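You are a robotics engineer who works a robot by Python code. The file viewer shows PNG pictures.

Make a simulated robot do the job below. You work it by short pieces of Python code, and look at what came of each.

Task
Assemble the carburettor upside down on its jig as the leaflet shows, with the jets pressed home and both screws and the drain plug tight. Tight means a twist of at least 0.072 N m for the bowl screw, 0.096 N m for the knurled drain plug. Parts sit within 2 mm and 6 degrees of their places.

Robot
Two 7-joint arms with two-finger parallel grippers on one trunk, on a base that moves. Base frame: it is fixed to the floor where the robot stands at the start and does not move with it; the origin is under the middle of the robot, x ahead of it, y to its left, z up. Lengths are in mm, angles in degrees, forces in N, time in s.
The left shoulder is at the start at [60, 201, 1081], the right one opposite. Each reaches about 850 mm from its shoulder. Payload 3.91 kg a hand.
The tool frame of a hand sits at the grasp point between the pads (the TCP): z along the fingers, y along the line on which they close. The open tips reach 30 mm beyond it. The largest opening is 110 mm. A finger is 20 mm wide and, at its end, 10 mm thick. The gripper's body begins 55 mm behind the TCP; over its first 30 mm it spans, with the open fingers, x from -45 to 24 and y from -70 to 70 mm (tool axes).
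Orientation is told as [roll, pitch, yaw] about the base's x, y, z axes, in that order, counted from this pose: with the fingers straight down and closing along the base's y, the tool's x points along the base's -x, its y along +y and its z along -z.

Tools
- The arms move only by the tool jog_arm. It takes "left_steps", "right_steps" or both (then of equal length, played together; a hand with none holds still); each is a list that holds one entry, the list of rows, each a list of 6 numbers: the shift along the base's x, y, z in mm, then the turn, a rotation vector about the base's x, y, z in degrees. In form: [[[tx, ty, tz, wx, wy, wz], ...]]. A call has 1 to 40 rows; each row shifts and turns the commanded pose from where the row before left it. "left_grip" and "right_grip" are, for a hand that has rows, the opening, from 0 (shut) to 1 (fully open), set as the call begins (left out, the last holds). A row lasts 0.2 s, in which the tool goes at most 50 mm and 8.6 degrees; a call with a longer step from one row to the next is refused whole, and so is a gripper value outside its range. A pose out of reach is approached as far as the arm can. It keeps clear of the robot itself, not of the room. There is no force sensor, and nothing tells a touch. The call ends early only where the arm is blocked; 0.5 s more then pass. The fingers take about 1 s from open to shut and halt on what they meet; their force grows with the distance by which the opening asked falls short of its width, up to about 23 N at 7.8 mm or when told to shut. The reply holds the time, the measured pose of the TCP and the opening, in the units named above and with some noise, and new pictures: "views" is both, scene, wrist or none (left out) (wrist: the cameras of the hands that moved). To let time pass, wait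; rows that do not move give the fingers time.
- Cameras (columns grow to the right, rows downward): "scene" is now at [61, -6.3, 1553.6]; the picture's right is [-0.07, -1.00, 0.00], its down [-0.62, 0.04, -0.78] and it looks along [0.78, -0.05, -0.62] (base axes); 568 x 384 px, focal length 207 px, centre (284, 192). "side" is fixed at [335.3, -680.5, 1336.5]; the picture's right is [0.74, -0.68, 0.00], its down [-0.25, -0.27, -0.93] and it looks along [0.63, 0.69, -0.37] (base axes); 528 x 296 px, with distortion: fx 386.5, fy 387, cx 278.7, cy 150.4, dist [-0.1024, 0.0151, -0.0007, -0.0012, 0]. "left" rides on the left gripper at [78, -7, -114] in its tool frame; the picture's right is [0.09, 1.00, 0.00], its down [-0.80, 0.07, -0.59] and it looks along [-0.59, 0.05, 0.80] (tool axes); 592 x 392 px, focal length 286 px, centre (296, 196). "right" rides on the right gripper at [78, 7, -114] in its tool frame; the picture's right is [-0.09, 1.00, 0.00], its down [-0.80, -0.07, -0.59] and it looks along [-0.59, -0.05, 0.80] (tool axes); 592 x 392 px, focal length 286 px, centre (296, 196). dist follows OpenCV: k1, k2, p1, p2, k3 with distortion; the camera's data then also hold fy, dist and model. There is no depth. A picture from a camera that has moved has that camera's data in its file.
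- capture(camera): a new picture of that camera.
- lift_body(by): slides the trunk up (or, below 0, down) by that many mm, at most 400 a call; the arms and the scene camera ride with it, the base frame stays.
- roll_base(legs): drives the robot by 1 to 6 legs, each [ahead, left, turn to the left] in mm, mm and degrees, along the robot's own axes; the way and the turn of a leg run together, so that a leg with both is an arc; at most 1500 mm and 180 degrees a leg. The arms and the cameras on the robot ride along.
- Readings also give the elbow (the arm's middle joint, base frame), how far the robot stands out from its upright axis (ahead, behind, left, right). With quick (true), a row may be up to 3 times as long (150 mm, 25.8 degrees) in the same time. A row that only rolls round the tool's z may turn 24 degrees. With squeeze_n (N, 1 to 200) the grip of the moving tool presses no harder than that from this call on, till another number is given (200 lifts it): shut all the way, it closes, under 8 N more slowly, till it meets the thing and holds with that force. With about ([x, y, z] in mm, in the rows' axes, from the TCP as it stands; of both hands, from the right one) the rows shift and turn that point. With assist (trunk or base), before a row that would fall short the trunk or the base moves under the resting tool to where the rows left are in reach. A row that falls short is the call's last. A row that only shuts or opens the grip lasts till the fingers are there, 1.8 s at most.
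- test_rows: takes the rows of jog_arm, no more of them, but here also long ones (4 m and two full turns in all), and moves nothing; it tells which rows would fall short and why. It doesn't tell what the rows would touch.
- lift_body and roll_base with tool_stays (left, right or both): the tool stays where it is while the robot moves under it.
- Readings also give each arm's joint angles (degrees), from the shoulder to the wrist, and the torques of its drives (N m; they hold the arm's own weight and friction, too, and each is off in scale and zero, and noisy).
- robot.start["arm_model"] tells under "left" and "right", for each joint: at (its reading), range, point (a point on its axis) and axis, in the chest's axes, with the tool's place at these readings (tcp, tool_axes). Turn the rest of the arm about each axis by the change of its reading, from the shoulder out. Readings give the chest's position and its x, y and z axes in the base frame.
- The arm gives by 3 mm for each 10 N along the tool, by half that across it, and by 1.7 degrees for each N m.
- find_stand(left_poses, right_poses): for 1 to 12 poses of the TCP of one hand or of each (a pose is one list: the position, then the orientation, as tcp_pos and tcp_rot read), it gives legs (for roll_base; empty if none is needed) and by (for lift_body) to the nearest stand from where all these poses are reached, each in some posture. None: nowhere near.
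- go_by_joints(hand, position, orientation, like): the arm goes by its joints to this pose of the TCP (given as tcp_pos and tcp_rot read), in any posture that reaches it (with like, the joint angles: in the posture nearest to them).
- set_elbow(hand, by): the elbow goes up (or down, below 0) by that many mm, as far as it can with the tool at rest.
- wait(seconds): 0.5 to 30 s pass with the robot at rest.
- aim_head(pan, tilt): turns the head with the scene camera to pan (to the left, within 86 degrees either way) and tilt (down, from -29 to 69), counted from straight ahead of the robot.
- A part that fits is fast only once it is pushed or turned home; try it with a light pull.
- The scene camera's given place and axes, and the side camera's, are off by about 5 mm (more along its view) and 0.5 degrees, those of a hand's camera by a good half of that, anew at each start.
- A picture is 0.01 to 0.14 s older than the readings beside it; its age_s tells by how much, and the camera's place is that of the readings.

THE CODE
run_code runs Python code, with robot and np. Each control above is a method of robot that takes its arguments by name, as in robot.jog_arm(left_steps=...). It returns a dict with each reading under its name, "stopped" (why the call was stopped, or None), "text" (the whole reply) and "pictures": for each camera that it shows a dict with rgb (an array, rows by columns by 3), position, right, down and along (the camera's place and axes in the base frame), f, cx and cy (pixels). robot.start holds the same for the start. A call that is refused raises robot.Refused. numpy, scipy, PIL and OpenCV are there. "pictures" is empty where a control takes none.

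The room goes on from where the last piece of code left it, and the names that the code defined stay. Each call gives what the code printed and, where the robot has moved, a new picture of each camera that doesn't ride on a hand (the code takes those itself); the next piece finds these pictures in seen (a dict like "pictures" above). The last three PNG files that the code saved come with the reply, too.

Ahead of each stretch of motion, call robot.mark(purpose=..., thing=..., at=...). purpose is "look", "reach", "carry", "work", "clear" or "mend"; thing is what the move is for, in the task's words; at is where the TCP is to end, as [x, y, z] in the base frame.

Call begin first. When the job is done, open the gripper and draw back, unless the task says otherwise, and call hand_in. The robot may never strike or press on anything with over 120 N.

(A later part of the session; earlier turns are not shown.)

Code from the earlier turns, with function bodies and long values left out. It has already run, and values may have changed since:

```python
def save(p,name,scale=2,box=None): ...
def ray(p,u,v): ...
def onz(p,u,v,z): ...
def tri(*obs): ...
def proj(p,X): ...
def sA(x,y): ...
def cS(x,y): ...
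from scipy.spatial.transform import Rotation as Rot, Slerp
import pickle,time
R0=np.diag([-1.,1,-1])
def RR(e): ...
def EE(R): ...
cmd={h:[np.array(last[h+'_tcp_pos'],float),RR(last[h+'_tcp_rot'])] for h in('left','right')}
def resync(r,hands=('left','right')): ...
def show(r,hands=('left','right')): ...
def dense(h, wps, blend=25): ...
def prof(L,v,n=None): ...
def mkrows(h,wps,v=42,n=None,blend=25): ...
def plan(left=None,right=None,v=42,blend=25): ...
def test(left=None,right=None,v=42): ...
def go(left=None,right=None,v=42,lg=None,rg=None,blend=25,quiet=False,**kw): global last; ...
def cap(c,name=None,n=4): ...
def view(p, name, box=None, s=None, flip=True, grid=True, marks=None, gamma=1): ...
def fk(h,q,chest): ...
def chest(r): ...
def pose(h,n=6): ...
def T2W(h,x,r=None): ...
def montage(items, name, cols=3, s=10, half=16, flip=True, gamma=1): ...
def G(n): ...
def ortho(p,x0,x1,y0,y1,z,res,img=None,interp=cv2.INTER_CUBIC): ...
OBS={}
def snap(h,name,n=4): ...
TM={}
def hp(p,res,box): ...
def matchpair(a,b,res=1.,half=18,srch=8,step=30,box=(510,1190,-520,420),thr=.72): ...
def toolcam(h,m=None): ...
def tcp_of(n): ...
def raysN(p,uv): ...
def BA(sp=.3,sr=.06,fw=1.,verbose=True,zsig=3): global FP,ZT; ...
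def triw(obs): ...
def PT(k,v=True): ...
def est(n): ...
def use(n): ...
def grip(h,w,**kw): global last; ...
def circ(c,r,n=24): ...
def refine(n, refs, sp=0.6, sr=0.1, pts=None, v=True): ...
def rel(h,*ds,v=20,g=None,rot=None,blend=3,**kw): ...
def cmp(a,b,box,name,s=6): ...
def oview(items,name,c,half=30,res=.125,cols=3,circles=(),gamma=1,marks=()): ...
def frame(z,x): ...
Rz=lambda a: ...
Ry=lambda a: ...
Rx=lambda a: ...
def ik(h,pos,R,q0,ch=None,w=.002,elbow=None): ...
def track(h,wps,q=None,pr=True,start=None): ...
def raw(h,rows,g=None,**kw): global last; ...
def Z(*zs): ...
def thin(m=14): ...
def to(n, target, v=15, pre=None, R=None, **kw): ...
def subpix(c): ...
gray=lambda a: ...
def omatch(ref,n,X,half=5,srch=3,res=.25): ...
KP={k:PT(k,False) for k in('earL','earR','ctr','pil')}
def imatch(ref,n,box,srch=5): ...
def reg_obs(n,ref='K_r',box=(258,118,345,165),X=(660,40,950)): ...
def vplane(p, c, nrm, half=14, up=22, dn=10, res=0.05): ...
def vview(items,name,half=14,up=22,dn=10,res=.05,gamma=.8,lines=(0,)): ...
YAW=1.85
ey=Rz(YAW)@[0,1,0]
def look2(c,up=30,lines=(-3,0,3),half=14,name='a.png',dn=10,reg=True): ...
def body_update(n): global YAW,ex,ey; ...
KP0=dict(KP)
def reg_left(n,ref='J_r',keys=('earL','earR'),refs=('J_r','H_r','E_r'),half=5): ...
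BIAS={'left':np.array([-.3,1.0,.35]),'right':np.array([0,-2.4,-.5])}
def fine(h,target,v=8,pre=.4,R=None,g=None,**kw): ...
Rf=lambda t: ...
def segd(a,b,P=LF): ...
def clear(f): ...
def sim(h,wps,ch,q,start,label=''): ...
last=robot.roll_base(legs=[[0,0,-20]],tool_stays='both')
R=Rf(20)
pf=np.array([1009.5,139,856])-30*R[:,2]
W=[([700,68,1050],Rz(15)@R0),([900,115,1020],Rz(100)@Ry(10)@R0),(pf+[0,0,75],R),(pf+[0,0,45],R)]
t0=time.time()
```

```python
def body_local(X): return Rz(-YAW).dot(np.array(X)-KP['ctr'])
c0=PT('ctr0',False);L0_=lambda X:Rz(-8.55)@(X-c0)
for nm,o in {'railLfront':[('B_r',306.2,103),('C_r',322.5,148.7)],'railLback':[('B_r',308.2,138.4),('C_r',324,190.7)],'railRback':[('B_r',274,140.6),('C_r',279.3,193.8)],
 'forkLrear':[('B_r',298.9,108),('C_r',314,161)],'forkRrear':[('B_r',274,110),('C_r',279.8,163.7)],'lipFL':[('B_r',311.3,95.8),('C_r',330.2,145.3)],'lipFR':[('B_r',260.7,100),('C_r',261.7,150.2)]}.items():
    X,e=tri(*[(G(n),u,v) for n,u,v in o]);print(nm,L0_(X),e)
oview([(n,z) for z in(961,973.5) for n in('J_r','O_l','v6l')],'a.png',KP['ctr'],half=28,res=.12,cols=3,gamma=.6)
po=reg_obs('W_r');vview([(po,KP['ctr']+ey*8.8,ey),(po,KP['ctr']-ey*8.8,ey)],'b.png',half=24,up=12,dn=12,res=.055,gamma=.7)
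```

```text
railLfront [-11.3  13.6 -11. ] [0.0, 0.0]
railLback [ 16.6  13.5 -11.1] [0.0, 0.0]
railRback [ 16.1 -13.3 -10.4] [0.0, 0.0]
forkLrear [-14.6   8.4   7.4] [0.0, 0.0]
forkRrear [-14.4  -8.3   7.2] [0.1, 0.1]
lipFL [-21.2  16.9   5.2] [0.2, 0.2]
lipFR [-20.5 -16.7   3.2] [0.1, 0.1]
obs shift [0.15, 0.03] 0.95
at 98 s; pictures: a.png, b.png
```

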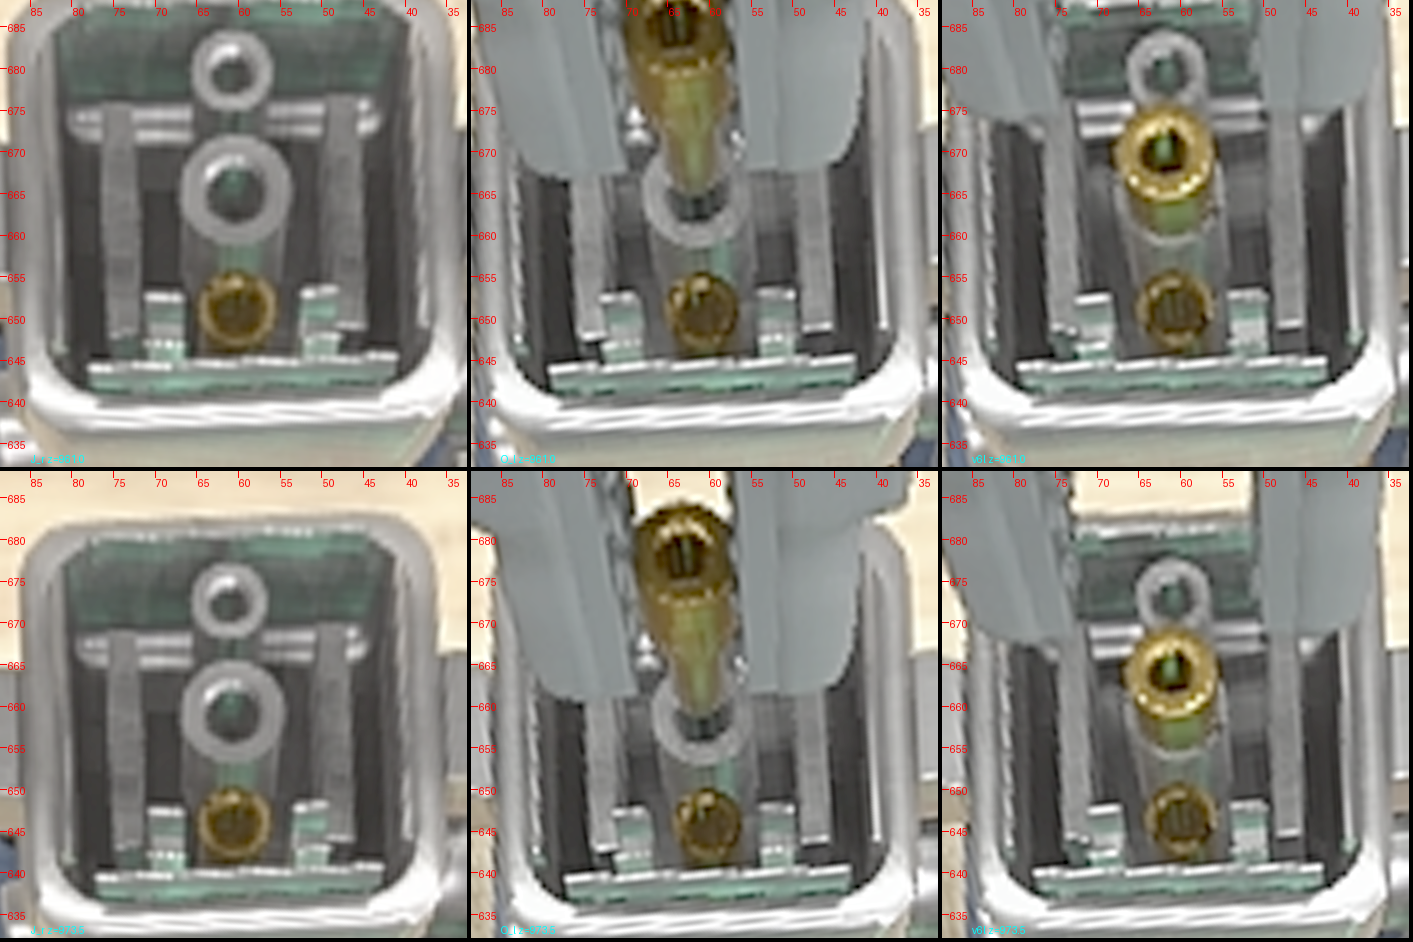

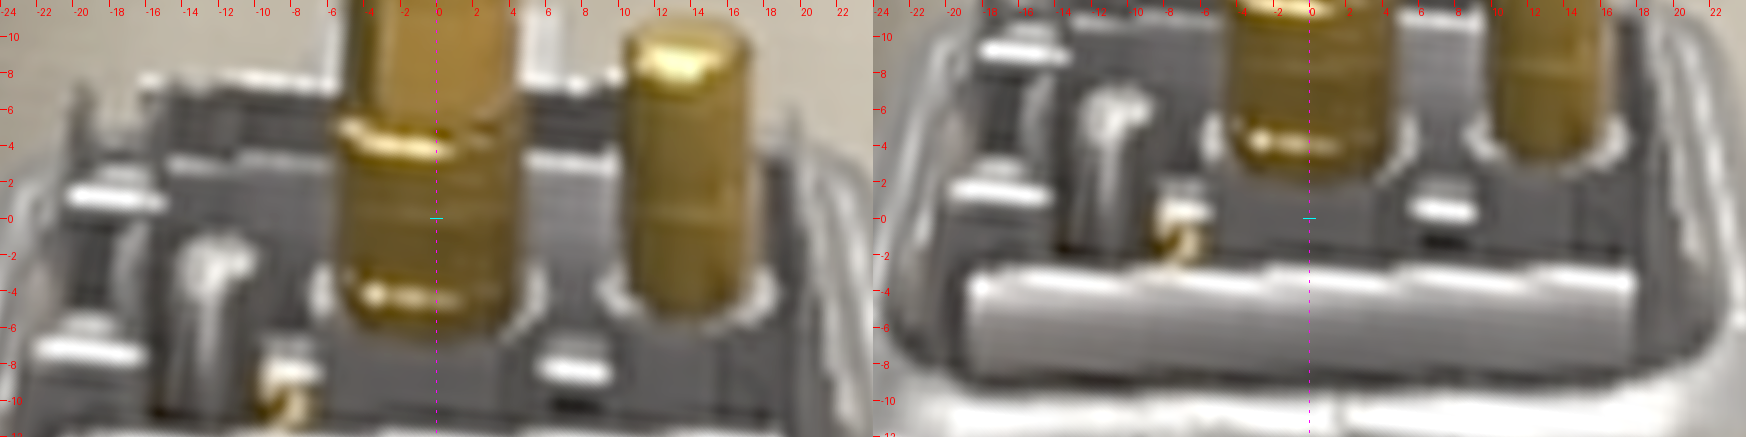

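```python
sh=PT('ctr',False)-KP0['ctr']
for k in KP0: KP0[k]=KP0[k]+sh;KP[k]=KP[k]+sh
FC=np.array([1008.7,139.0,860.9]);FY=143.0
R=Rz(FY)@Ry(12)@R0;pf=FC-[0,0,4.3]-30*R[:,2];print(pf)
e=est('X_l');print(e[0],EE(e[1]),cmd['left'][0]-e[0])
BIAS['left']=np.array([0.,-.6,0.2])
Rc_=Rot.from_matrix(R@e[1].T).as_matrix()@cmd['left'][1]
fine('left',pf,v=12,pre=.55,R=Rc_,g=48)
snap('left','Y_l');refine('Y_l',['E_l','X_l'])
def fmarks(c,yaw): return [c+Rz(yaw)@[x,y,0] for x in(-14.5,14.5) for y in(-18,-9,9,18)]+[c+Rz(yaw)@[-19.4,y,-6.3] for y in(-11,11)]
view(G('Y_l'),'a.png',(235,115,360,205),marks=fmarks(FC,FY))
```

```text
[1003.7  142.8  885.9]
[1001.2  144.6  929.3] [  0.1  19.8 140.8] [ 0.3  0.9 -0.1]
left [1001.7  141.7  886. ] [ -0.1  12.2 143.3] w 47.9 q [ 10.6  68.2 -42.2  48.1  35.3  54.9 121.6] elb [699.9, 94.4, 1236.1]
t 99.5 stopped None chest [252.8, -59.0, 1135.8] base [244.9, -59.9, -20.3]
 err [-2.  -1.7  0.3]
Y_l 33 pts rms 0.8 e [0.03, -0.91, -1.32, 0.15, -0.02, 0.03] tcp [1002.56, 141.11, 885.65] [-0.01, 12.01, 143.19]
at 100 s; pictures: scene, side, a.png
```

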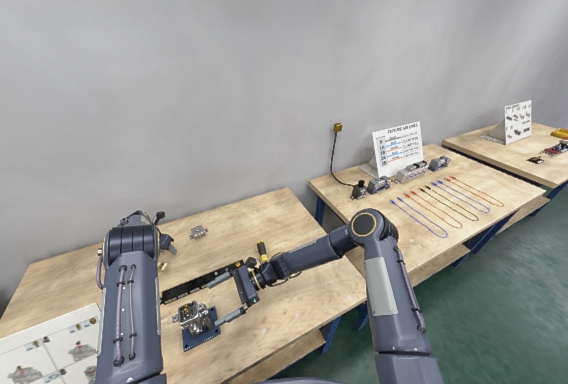

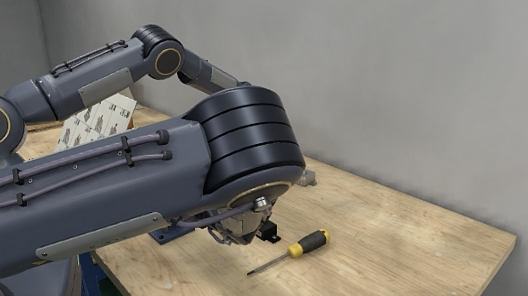

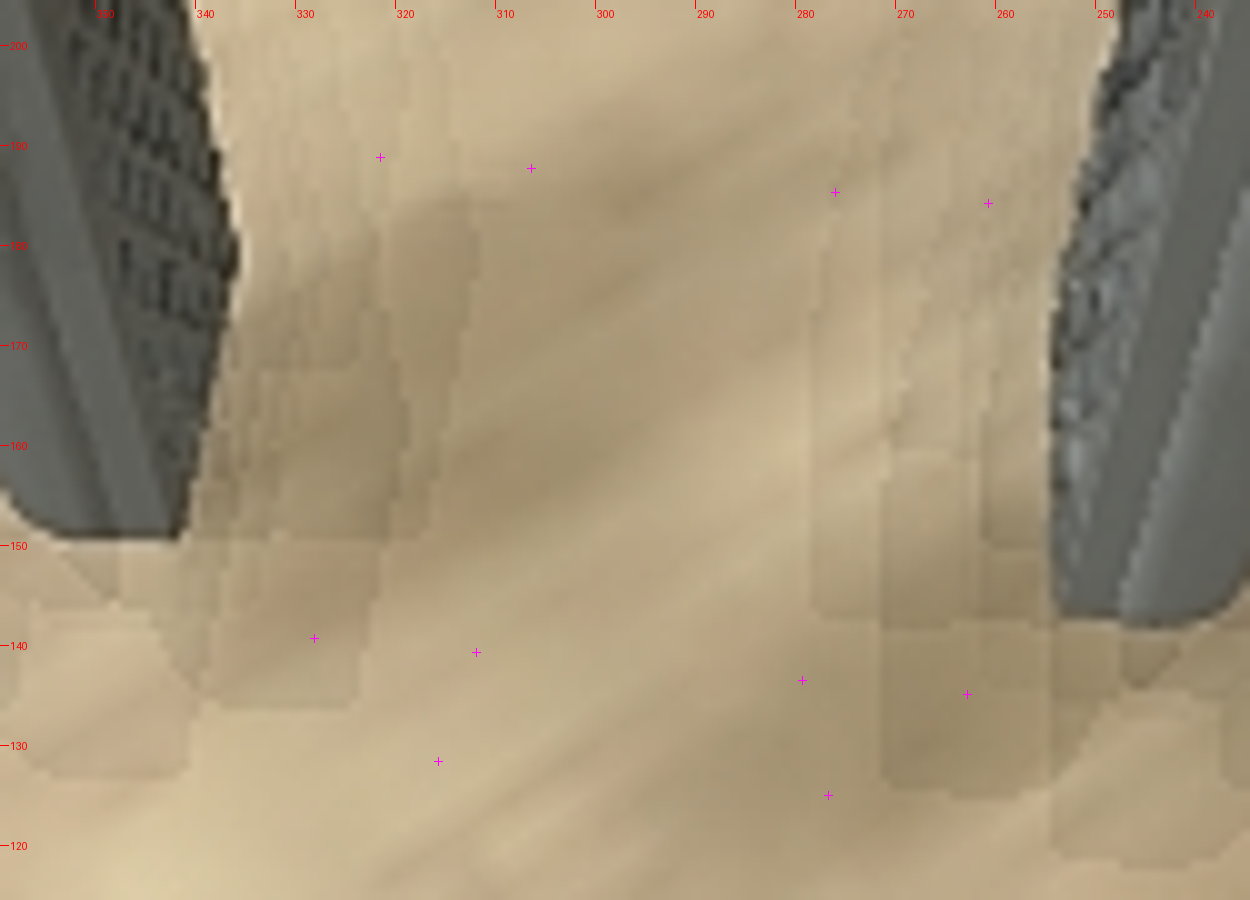

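```python
view(G('Y_l'),'a.png',s=2);view(snap('scene','Y_s',6),'b.png',(120,195,240,300),flip=False);view(snap('right','Y_r'),'c.png',s=2,flip=False);print(last['text'])
```

```text
t: 99.5
left_tcp_pos: [1001.7, 141.7, 886.0]
left_tcp_rot: [-0.1, 12.2, 143.3]
left_gripper_width: 47.9
left_joint angles: [10.6, 68.2, -42.2, 48.1, 35.3, 54.9, 121.6]
left_joint torques: [-6.5, -13.82, -0.97, -7.16, 0.2, -0.34, 0.01]
left_elbow: [699.9, 94.4, 1236.1]
right_tcp_pos: [659.4, -33.2, 962.8]
right_tcp_rot: [-3.2, 79.9, -91.8]
right_gripper_width: 109.7
right_joint angles: [2.6, 75.5, 26.2, 93.0, 49.1, 45.7, 38.3]
right_joint torques: [-4.78, -14.02, 5.75, -0.63, 0.42, 0.8, -0.01]
right_elbow: [530.5, -423.4, 1213.9]
left joints allow a turn about the tool's z of: [320.0, -50.0]
trunk travel left (down, up): [-581.0, 9.0]
robot x, y, heading: [244.9, -59.9, -20.3]
stands out: [711.0, 287.0, 516.0, 313.0]
chest position: [252.8, -59.0, 1135.8]
chest axes: [[0.9387, -0.3448, -0.0028], [0.3448, 0.9387, -0.001], [0.003, -0.0001, 1.0]]
head pan, tilt: [-4.0, 38.5]
at 100 s; pictures: a.png, b.png, c.png
```

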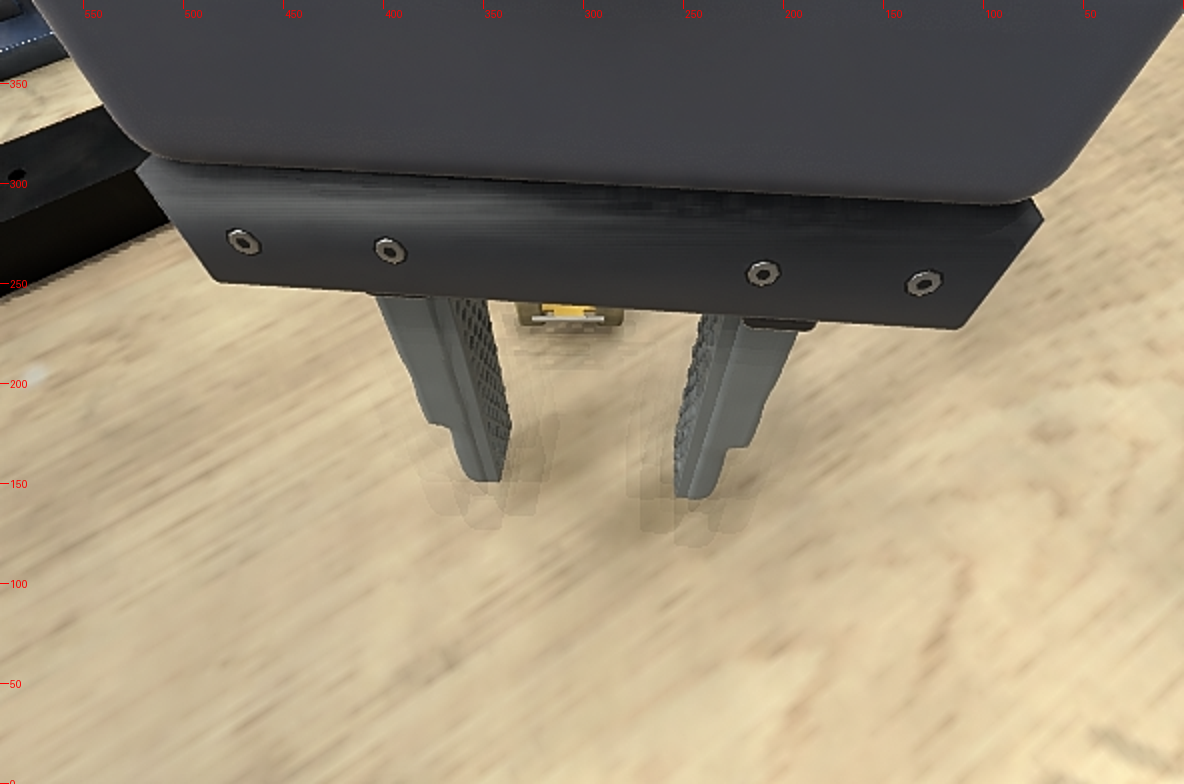

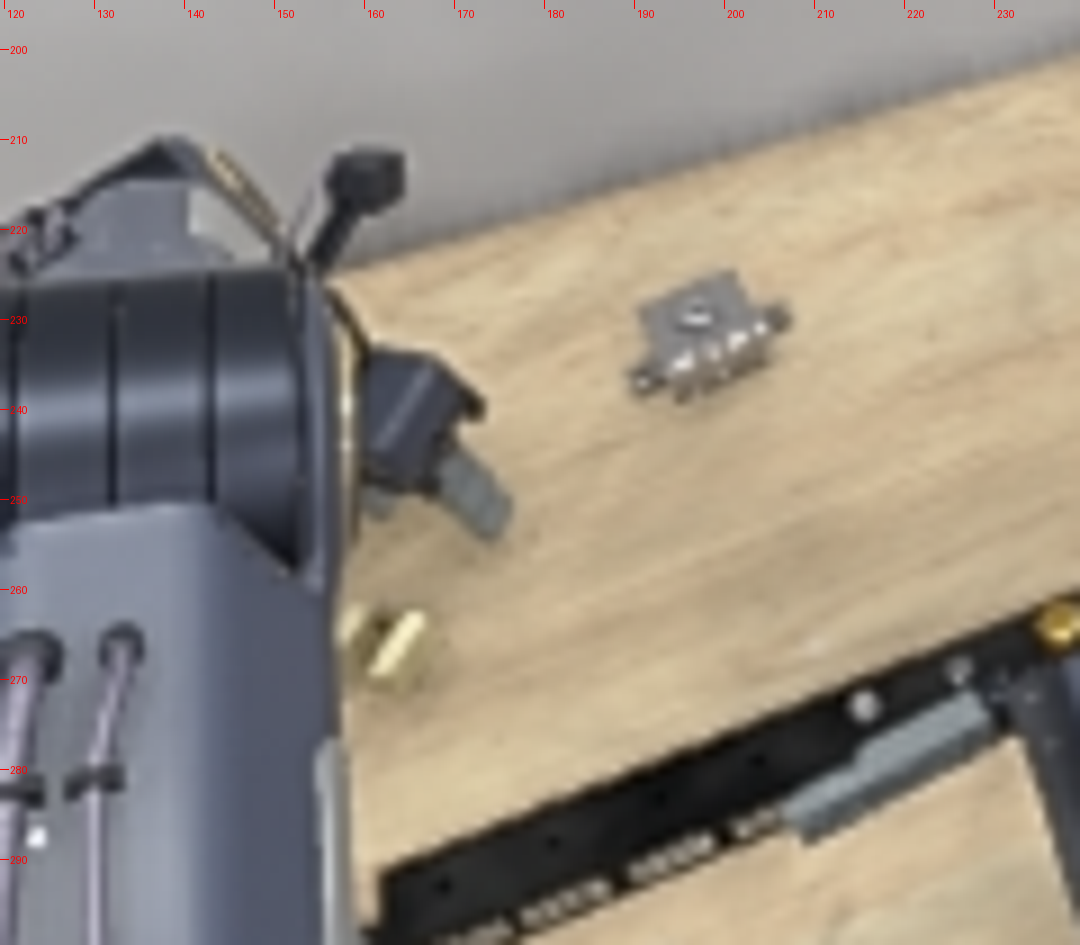

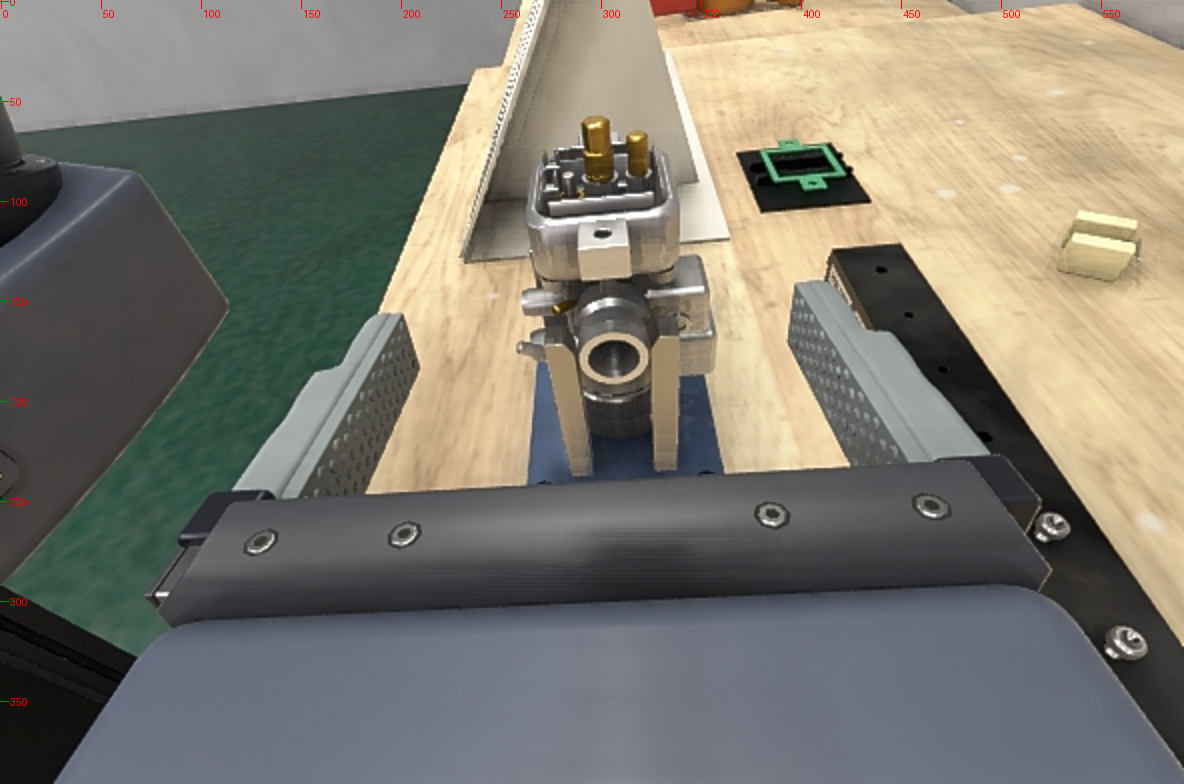

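```python
view(G('Y_l'),'a.png',(270,215,345,250),s=16)
pr_=reg_obs('Y_r')
a=onz(G('Y_l'),325.3,232.6,854.6);b=onz(G('Y_l'),289.6,232.6,854.6);d=a-b;print(a,b,np.linalg.norm(d));FY=np.degrees(np.arctan2(d[1],d[0]))%360-90
FC=(a+b)/2+Rz(FY)@[19.4,0,6.3];print(FC,FY)
view(pr_,'b.png',(520,95,580,148),flip=False,marks=fmarks(FC,FY))
```

```text
obs shift [-0.14, 0.3] 0.87
[954.7 147.7 854.6] [967.4 167.7 854.6] 23.70231353126195
[944.7 168.1 860.9] 147.53504868237428
at 100 s; pictures: a.png, b.png
```

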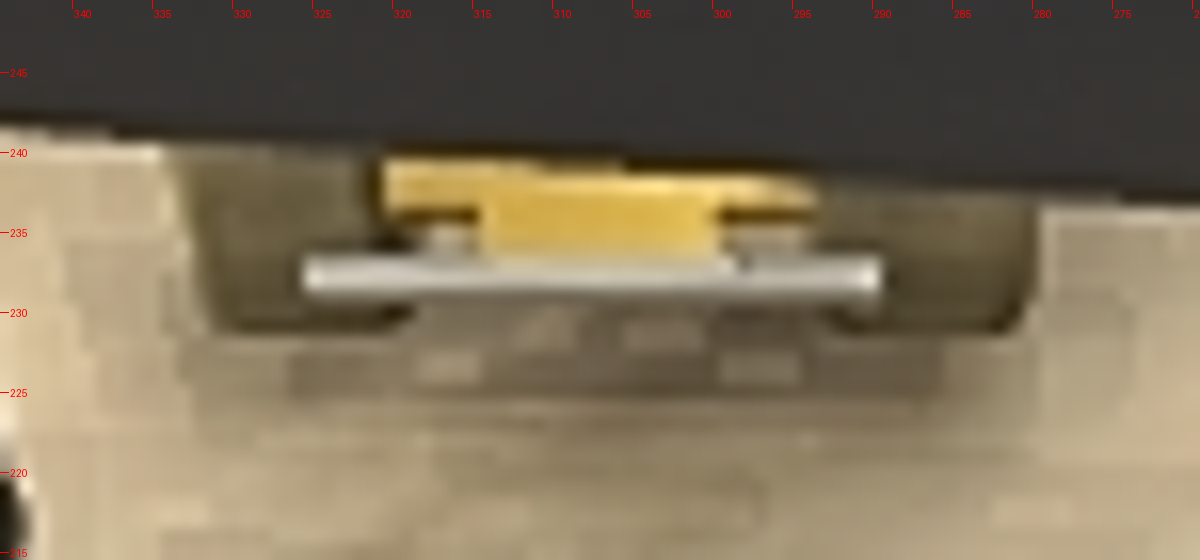

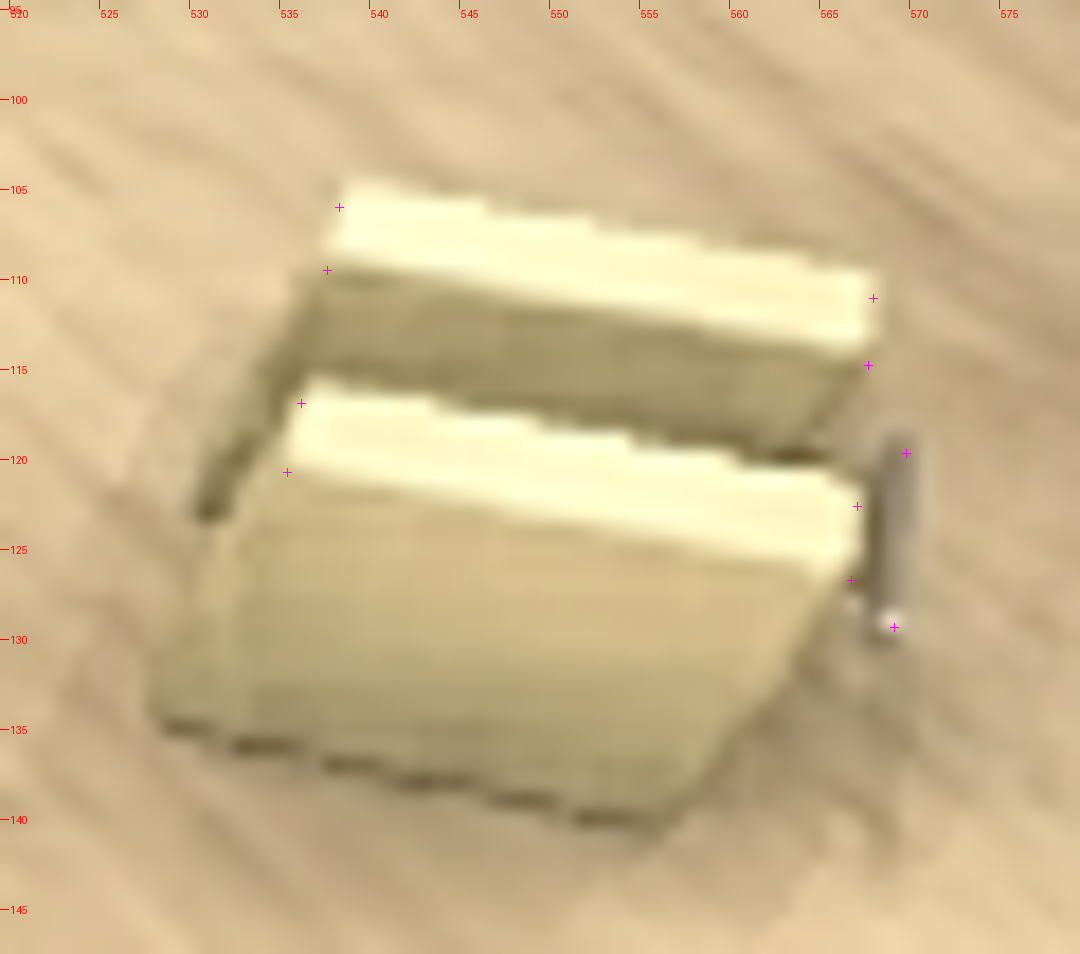

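```python
R=Rz(FY)@Ry(8)@R0;pf=FC-[0,0,4.8]-30*R[:,2];print(pf)
e=est('Y_l');off=cmd['left'][0]-e[0];print(off)
Rc_=Rot.from_matrix(R@e[1].T).as_matrix()@cmd['left'][1]
W=[(cmd['left'][0]+[-5,2,24],None),(pf+off+[0,0,26],Rc_),(pf+off+[0,0,16],None)]
sim('left',W,chest(last),last['left_joint angles'],cmd['left'])
robot.mark(purpose='mend',thing='float',at=[float(x) for x in pf])
go(left=W,v=20,blend=10,lg=54)
snap('left','Z_l');refine('Z_l',['E_l','X_l','K_l'])
view(G('Z_l'),'a.png',(235,105,360,195),marks=fmarks(FC,FY));oview([('Z_l',860.9)],'b.png',FC,half=28,res=.07,marks=fmarks(FC,FY)[:8])
```

```text
[941.2 170.3 885.8]
[1.2 2.2 0.1]
 q [  6.1  60.  -45.3  65.5  33.9  50.5 120.3] err 0.0 elb [ 680.5   91.5 1283.4] {'up': 109, 'elb': 110, 'fore': 109, 'wr': 172, 'cam': 282, 'body': 195} q7rng 120.0 122.0
left [942.9 172.  901.3] [  0.    8.2 147.4] w 53.7 q [  5.5  59.9 -46.3  66.2  35.2  50.6 119.1] elb [678.2, 87.9, 1285.1]
t 101.3 stopped None chest [253.3, -59.1, 1133.7] base [244.9, -59.9, -20.3]
 err [ 0.6 -0.6 -0.6]
Z_l 22 pts rms 0.61 e [-1.3, 0.72, -0.04, 0.0, 0.03, 0.07] tcp [942.24, 171.72, 901.51] [-0.05, 8.18, 147.34]
at 101 s; pictures: scene, side, a.png, b.png
```

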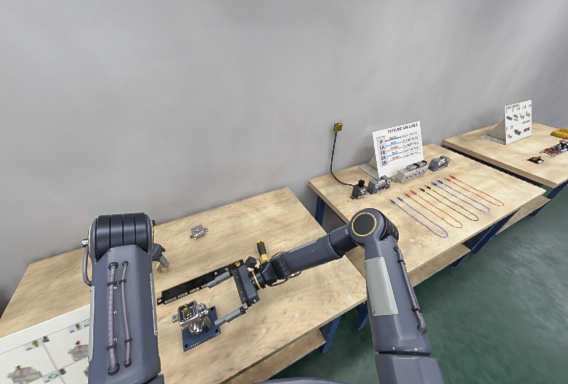

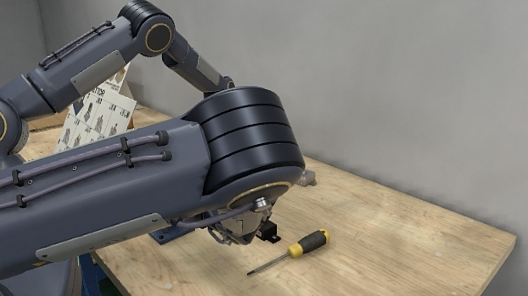

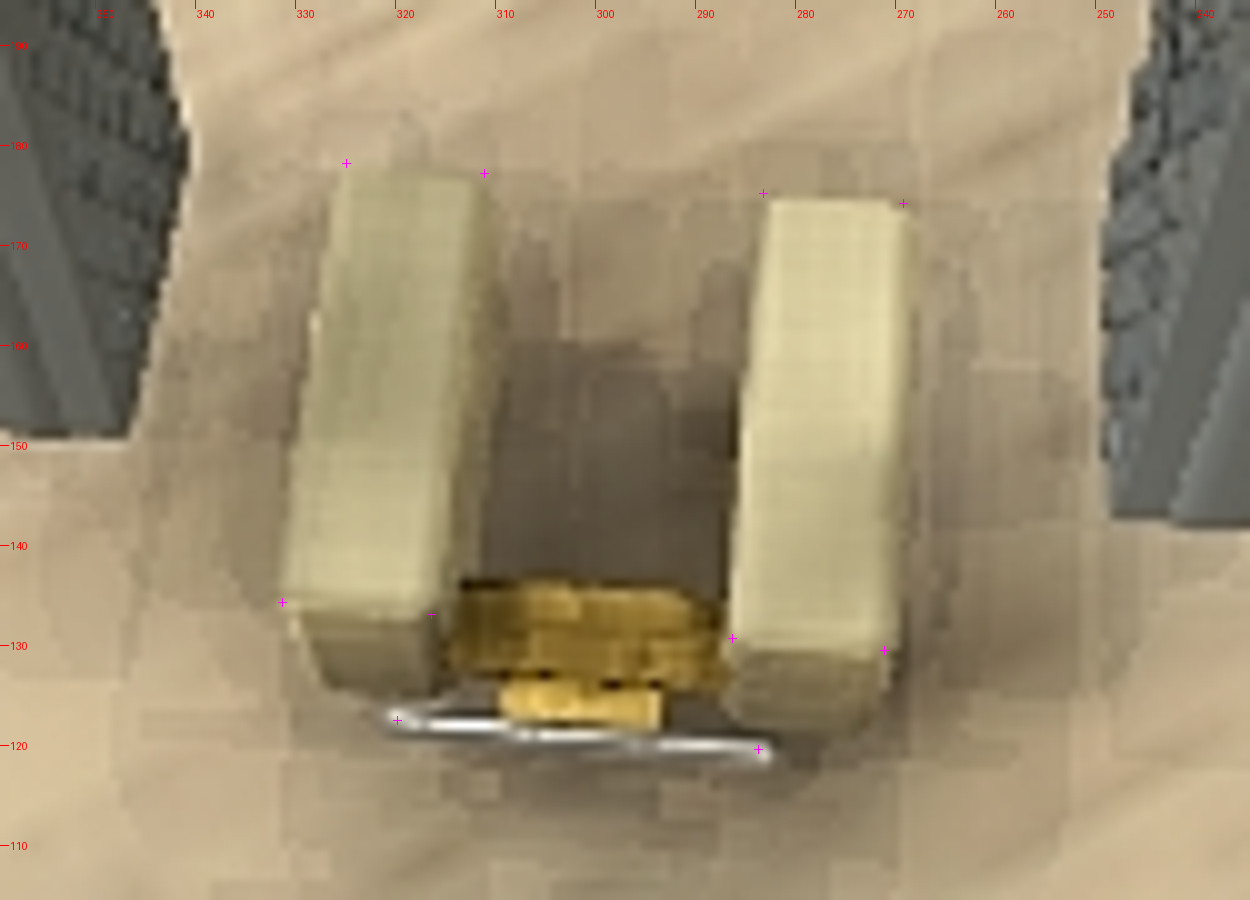

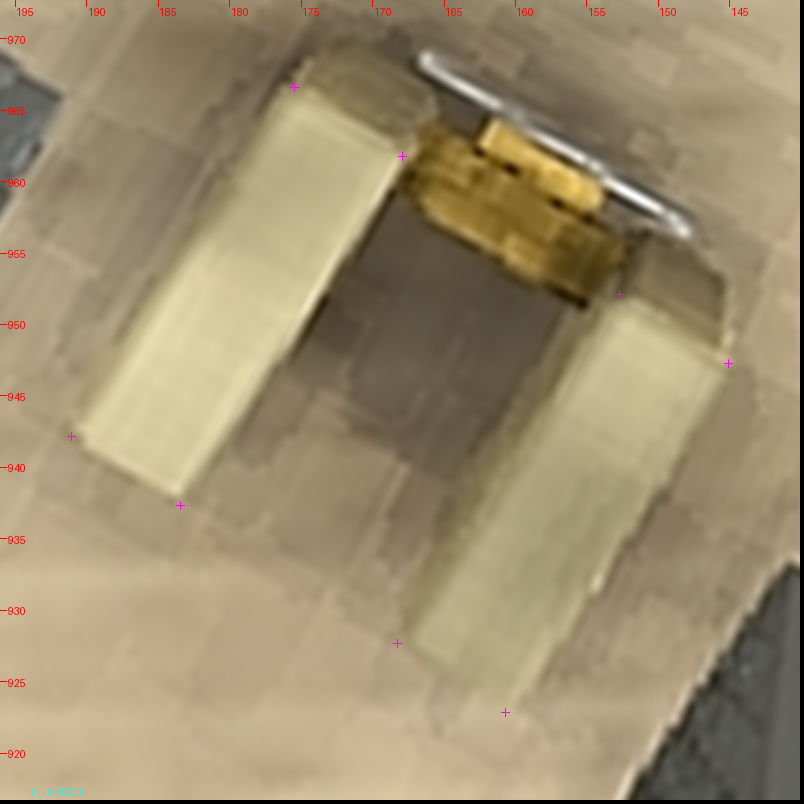

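```python
FC=FC+[.15,-.3,0];pf=FC-[0,0,4.8]-30*R[:,2]
robot.mark(purpose='reach',thing='float',at=[float(x) for x in pf])
to('Z_l',pf+[.3,.4,0],pre=.4,v=6)
snap('left','a_l');refine('a_l',['E_l','X_l','Z_l'])
view(G('a_l'),'a.png',(235,115,360,205),marks=fmarks(FC,FY))
```

```text
delta [-0.6, -1.29, -15.71]
left [941.3 170.  885. ] [  0.    8.2 147.4] w 53.7 q [  6.3  61.4 -45.4  66.2  35.8  49.  118.7] elb [684.3, 88.6, 1277.5]
t 102.7 stopped None chest [253.3, -59.1, 1133.7] base [244.9, -59.9, -20.3]
 err [-0.4 -1.3 -1.2]
a_l 37 pts rms 0.57 e [-0.24, -0.25, -0.14, 0.07, 0.0, 0.01] tcp [941.13, 169.9, 885.55] [-0.03, 8.15, 147.28]
at 103 s; pictures: scene, side, a.png
```

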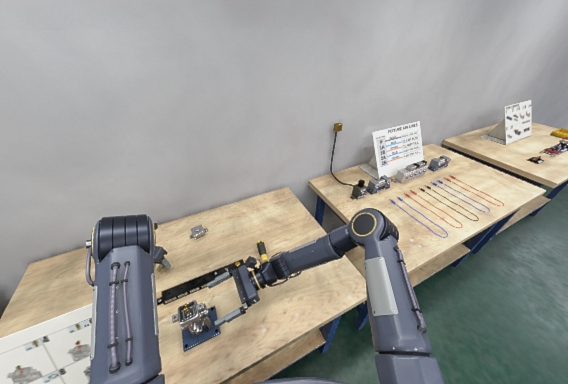

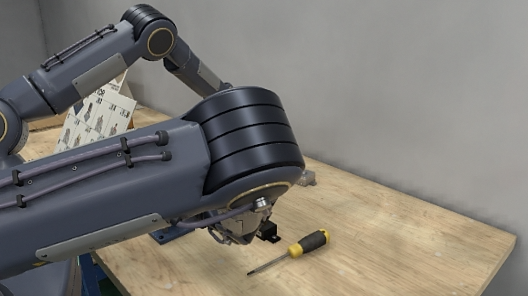

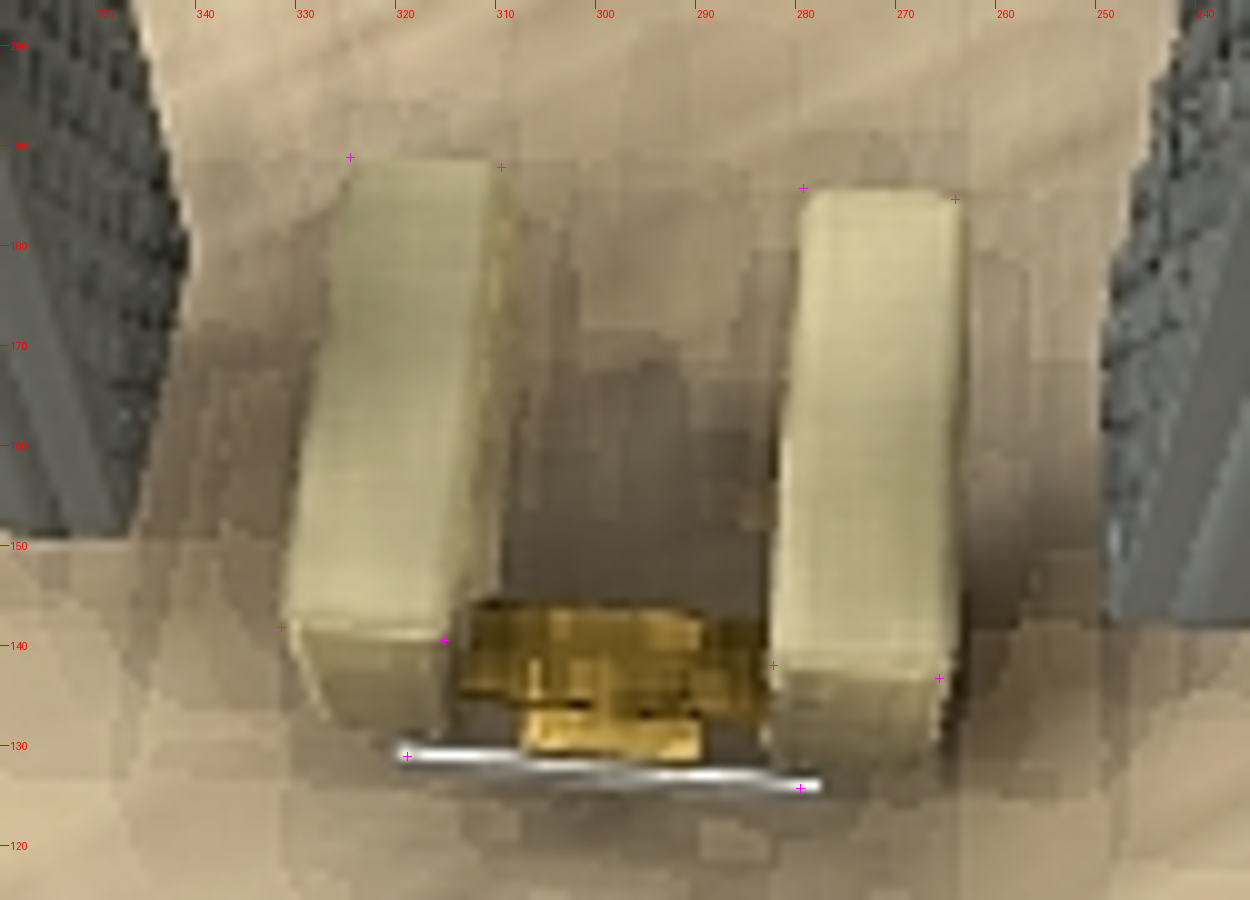

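```python
grip('left',0,squeeze_n=16)
snap('left','b_l');e=refine('b_l',['E_l','X_l','Z_l','a_l'])
cmp('a_l','b_l',(235,115,360,205),'b.png',s=8)
# float pose in the hand (centred by the pads)
Fh=e[1].T@(FC-e[0]);Fh[1]=0;print(Fh);RF=e[1].T@Rz(EE(e[1])[2])
Rp=Rz(YAW)@RF.T;FT=KP['ctr']+Rz(YAW)@[2.4,0,9.6];Pp=FT-Rp@Fh;print(Pp,EE(Rp))
W=[(cmd['left'][0]+[0,0,50],None),([820,110,1040],Rz(70)@Ry(8)@R0),(Pp+[0,-.5,60],Rp),(Pp+[0,-.5,36],None)]
test(left=W);sim('left',W,chest(last),last['left_joint angles'],cmd['left'])
```

```text
left [941.2 169.8 885.4] [  0.1   8.  147.9] w 36.9 q [  6.2  61.5 -45.6  66.   35.8  49.4 119.3] elb [684.3, 88.6, 1277.5]
t 104.4 stopped None chest [253.2, -59.2, 1133.7] base [244.9, -59.9, -20.3]
b_l 54 pts rms 0.57 e [0.78, -1.95, -0.36, 0.02, 0.01, -0.08] tcp [941.01, 169.67, 885.93] [0.14, 7.98, 147.85]
[ 0.7  0.  25.4]
[ 666.6   60.8 1006.9] [0.1 8.  1.3]
every row is in reach
 q [-19.9  14.6 -27.  117.  -13.7  56.3  24.3] err 0.0 elb [ 482.6  162.  1450.6] {'up': 142, 'elb': 147, 'fore': 106, 'wr': 96, 'cam': 149, 'body': 67} q7rng 24.0 120.0
at 104 s; pictures: scene, side, b.png
```

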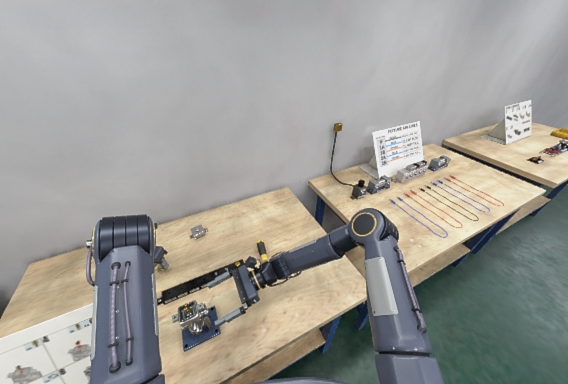

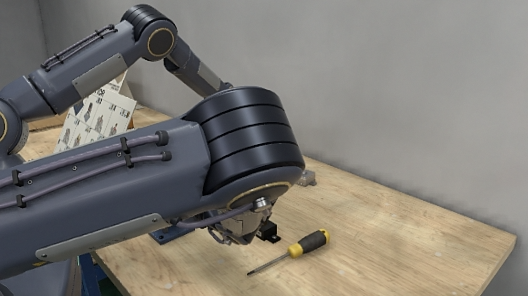

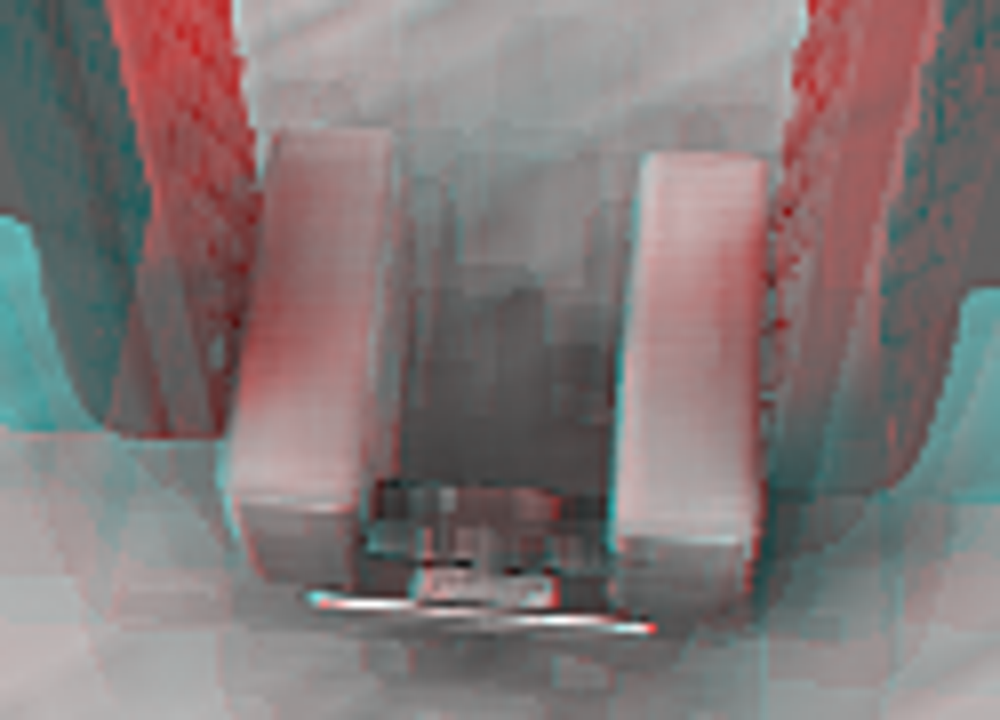

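```python
robot.mark(purpose='carry',thing='float',at=[float(x) for x in Pp])
go(left=W,v=36,blend=35)
n,e,po=look2(KP['ctr']+Rz(YAW)@[-17,0,3],up=46,dn=8,half=20,lines=(0,))
cmp('b_l',n+'l',(235,115,360,205),'b.png',s=8)
def tool2w(e,x): return e[0]+e[1]@x
print('float centre',body_local(tool2w(e,Fh)),Rot.from_matrix(Rz(-YAW)@e[1]@RF).as_rotvec(degrees=True))
view(G(n+'l'),'c.png',(235,105,360,205),gamma=.7)
```

```text
left [ 667.8   59.4 1044.4] [0.2 8.2 1.6] w 36.9 q [-19.1  14.6 -26.  117.1 -13.9  56.5  25. ] elb [482.7, 160.4, 1451.4]
t 110.3 stopped None chest [254.3, -60.0, 1135.6] base [244.9, -59.9, -20.3]
 err [ 1.2 -0.9  1.5]
earL [344.52, 141.11] 0.86 earR [248.48, 132.92] 0.9 v20l 51 pts rms 0.49 e [-1.56, 0.73, -0.3, -0.17, -0.05, -0.03] tcp [665.31, 59.89, 1043.43] [0.14, 8.14, 1.5]
obs shift [0.07, 0.14] 0.88
float centre [ 1.  -0.8 46.1] [-0.   0.2  0.2]
at 110 s; pictures: scene, side, a.png, b.png, c.png
```

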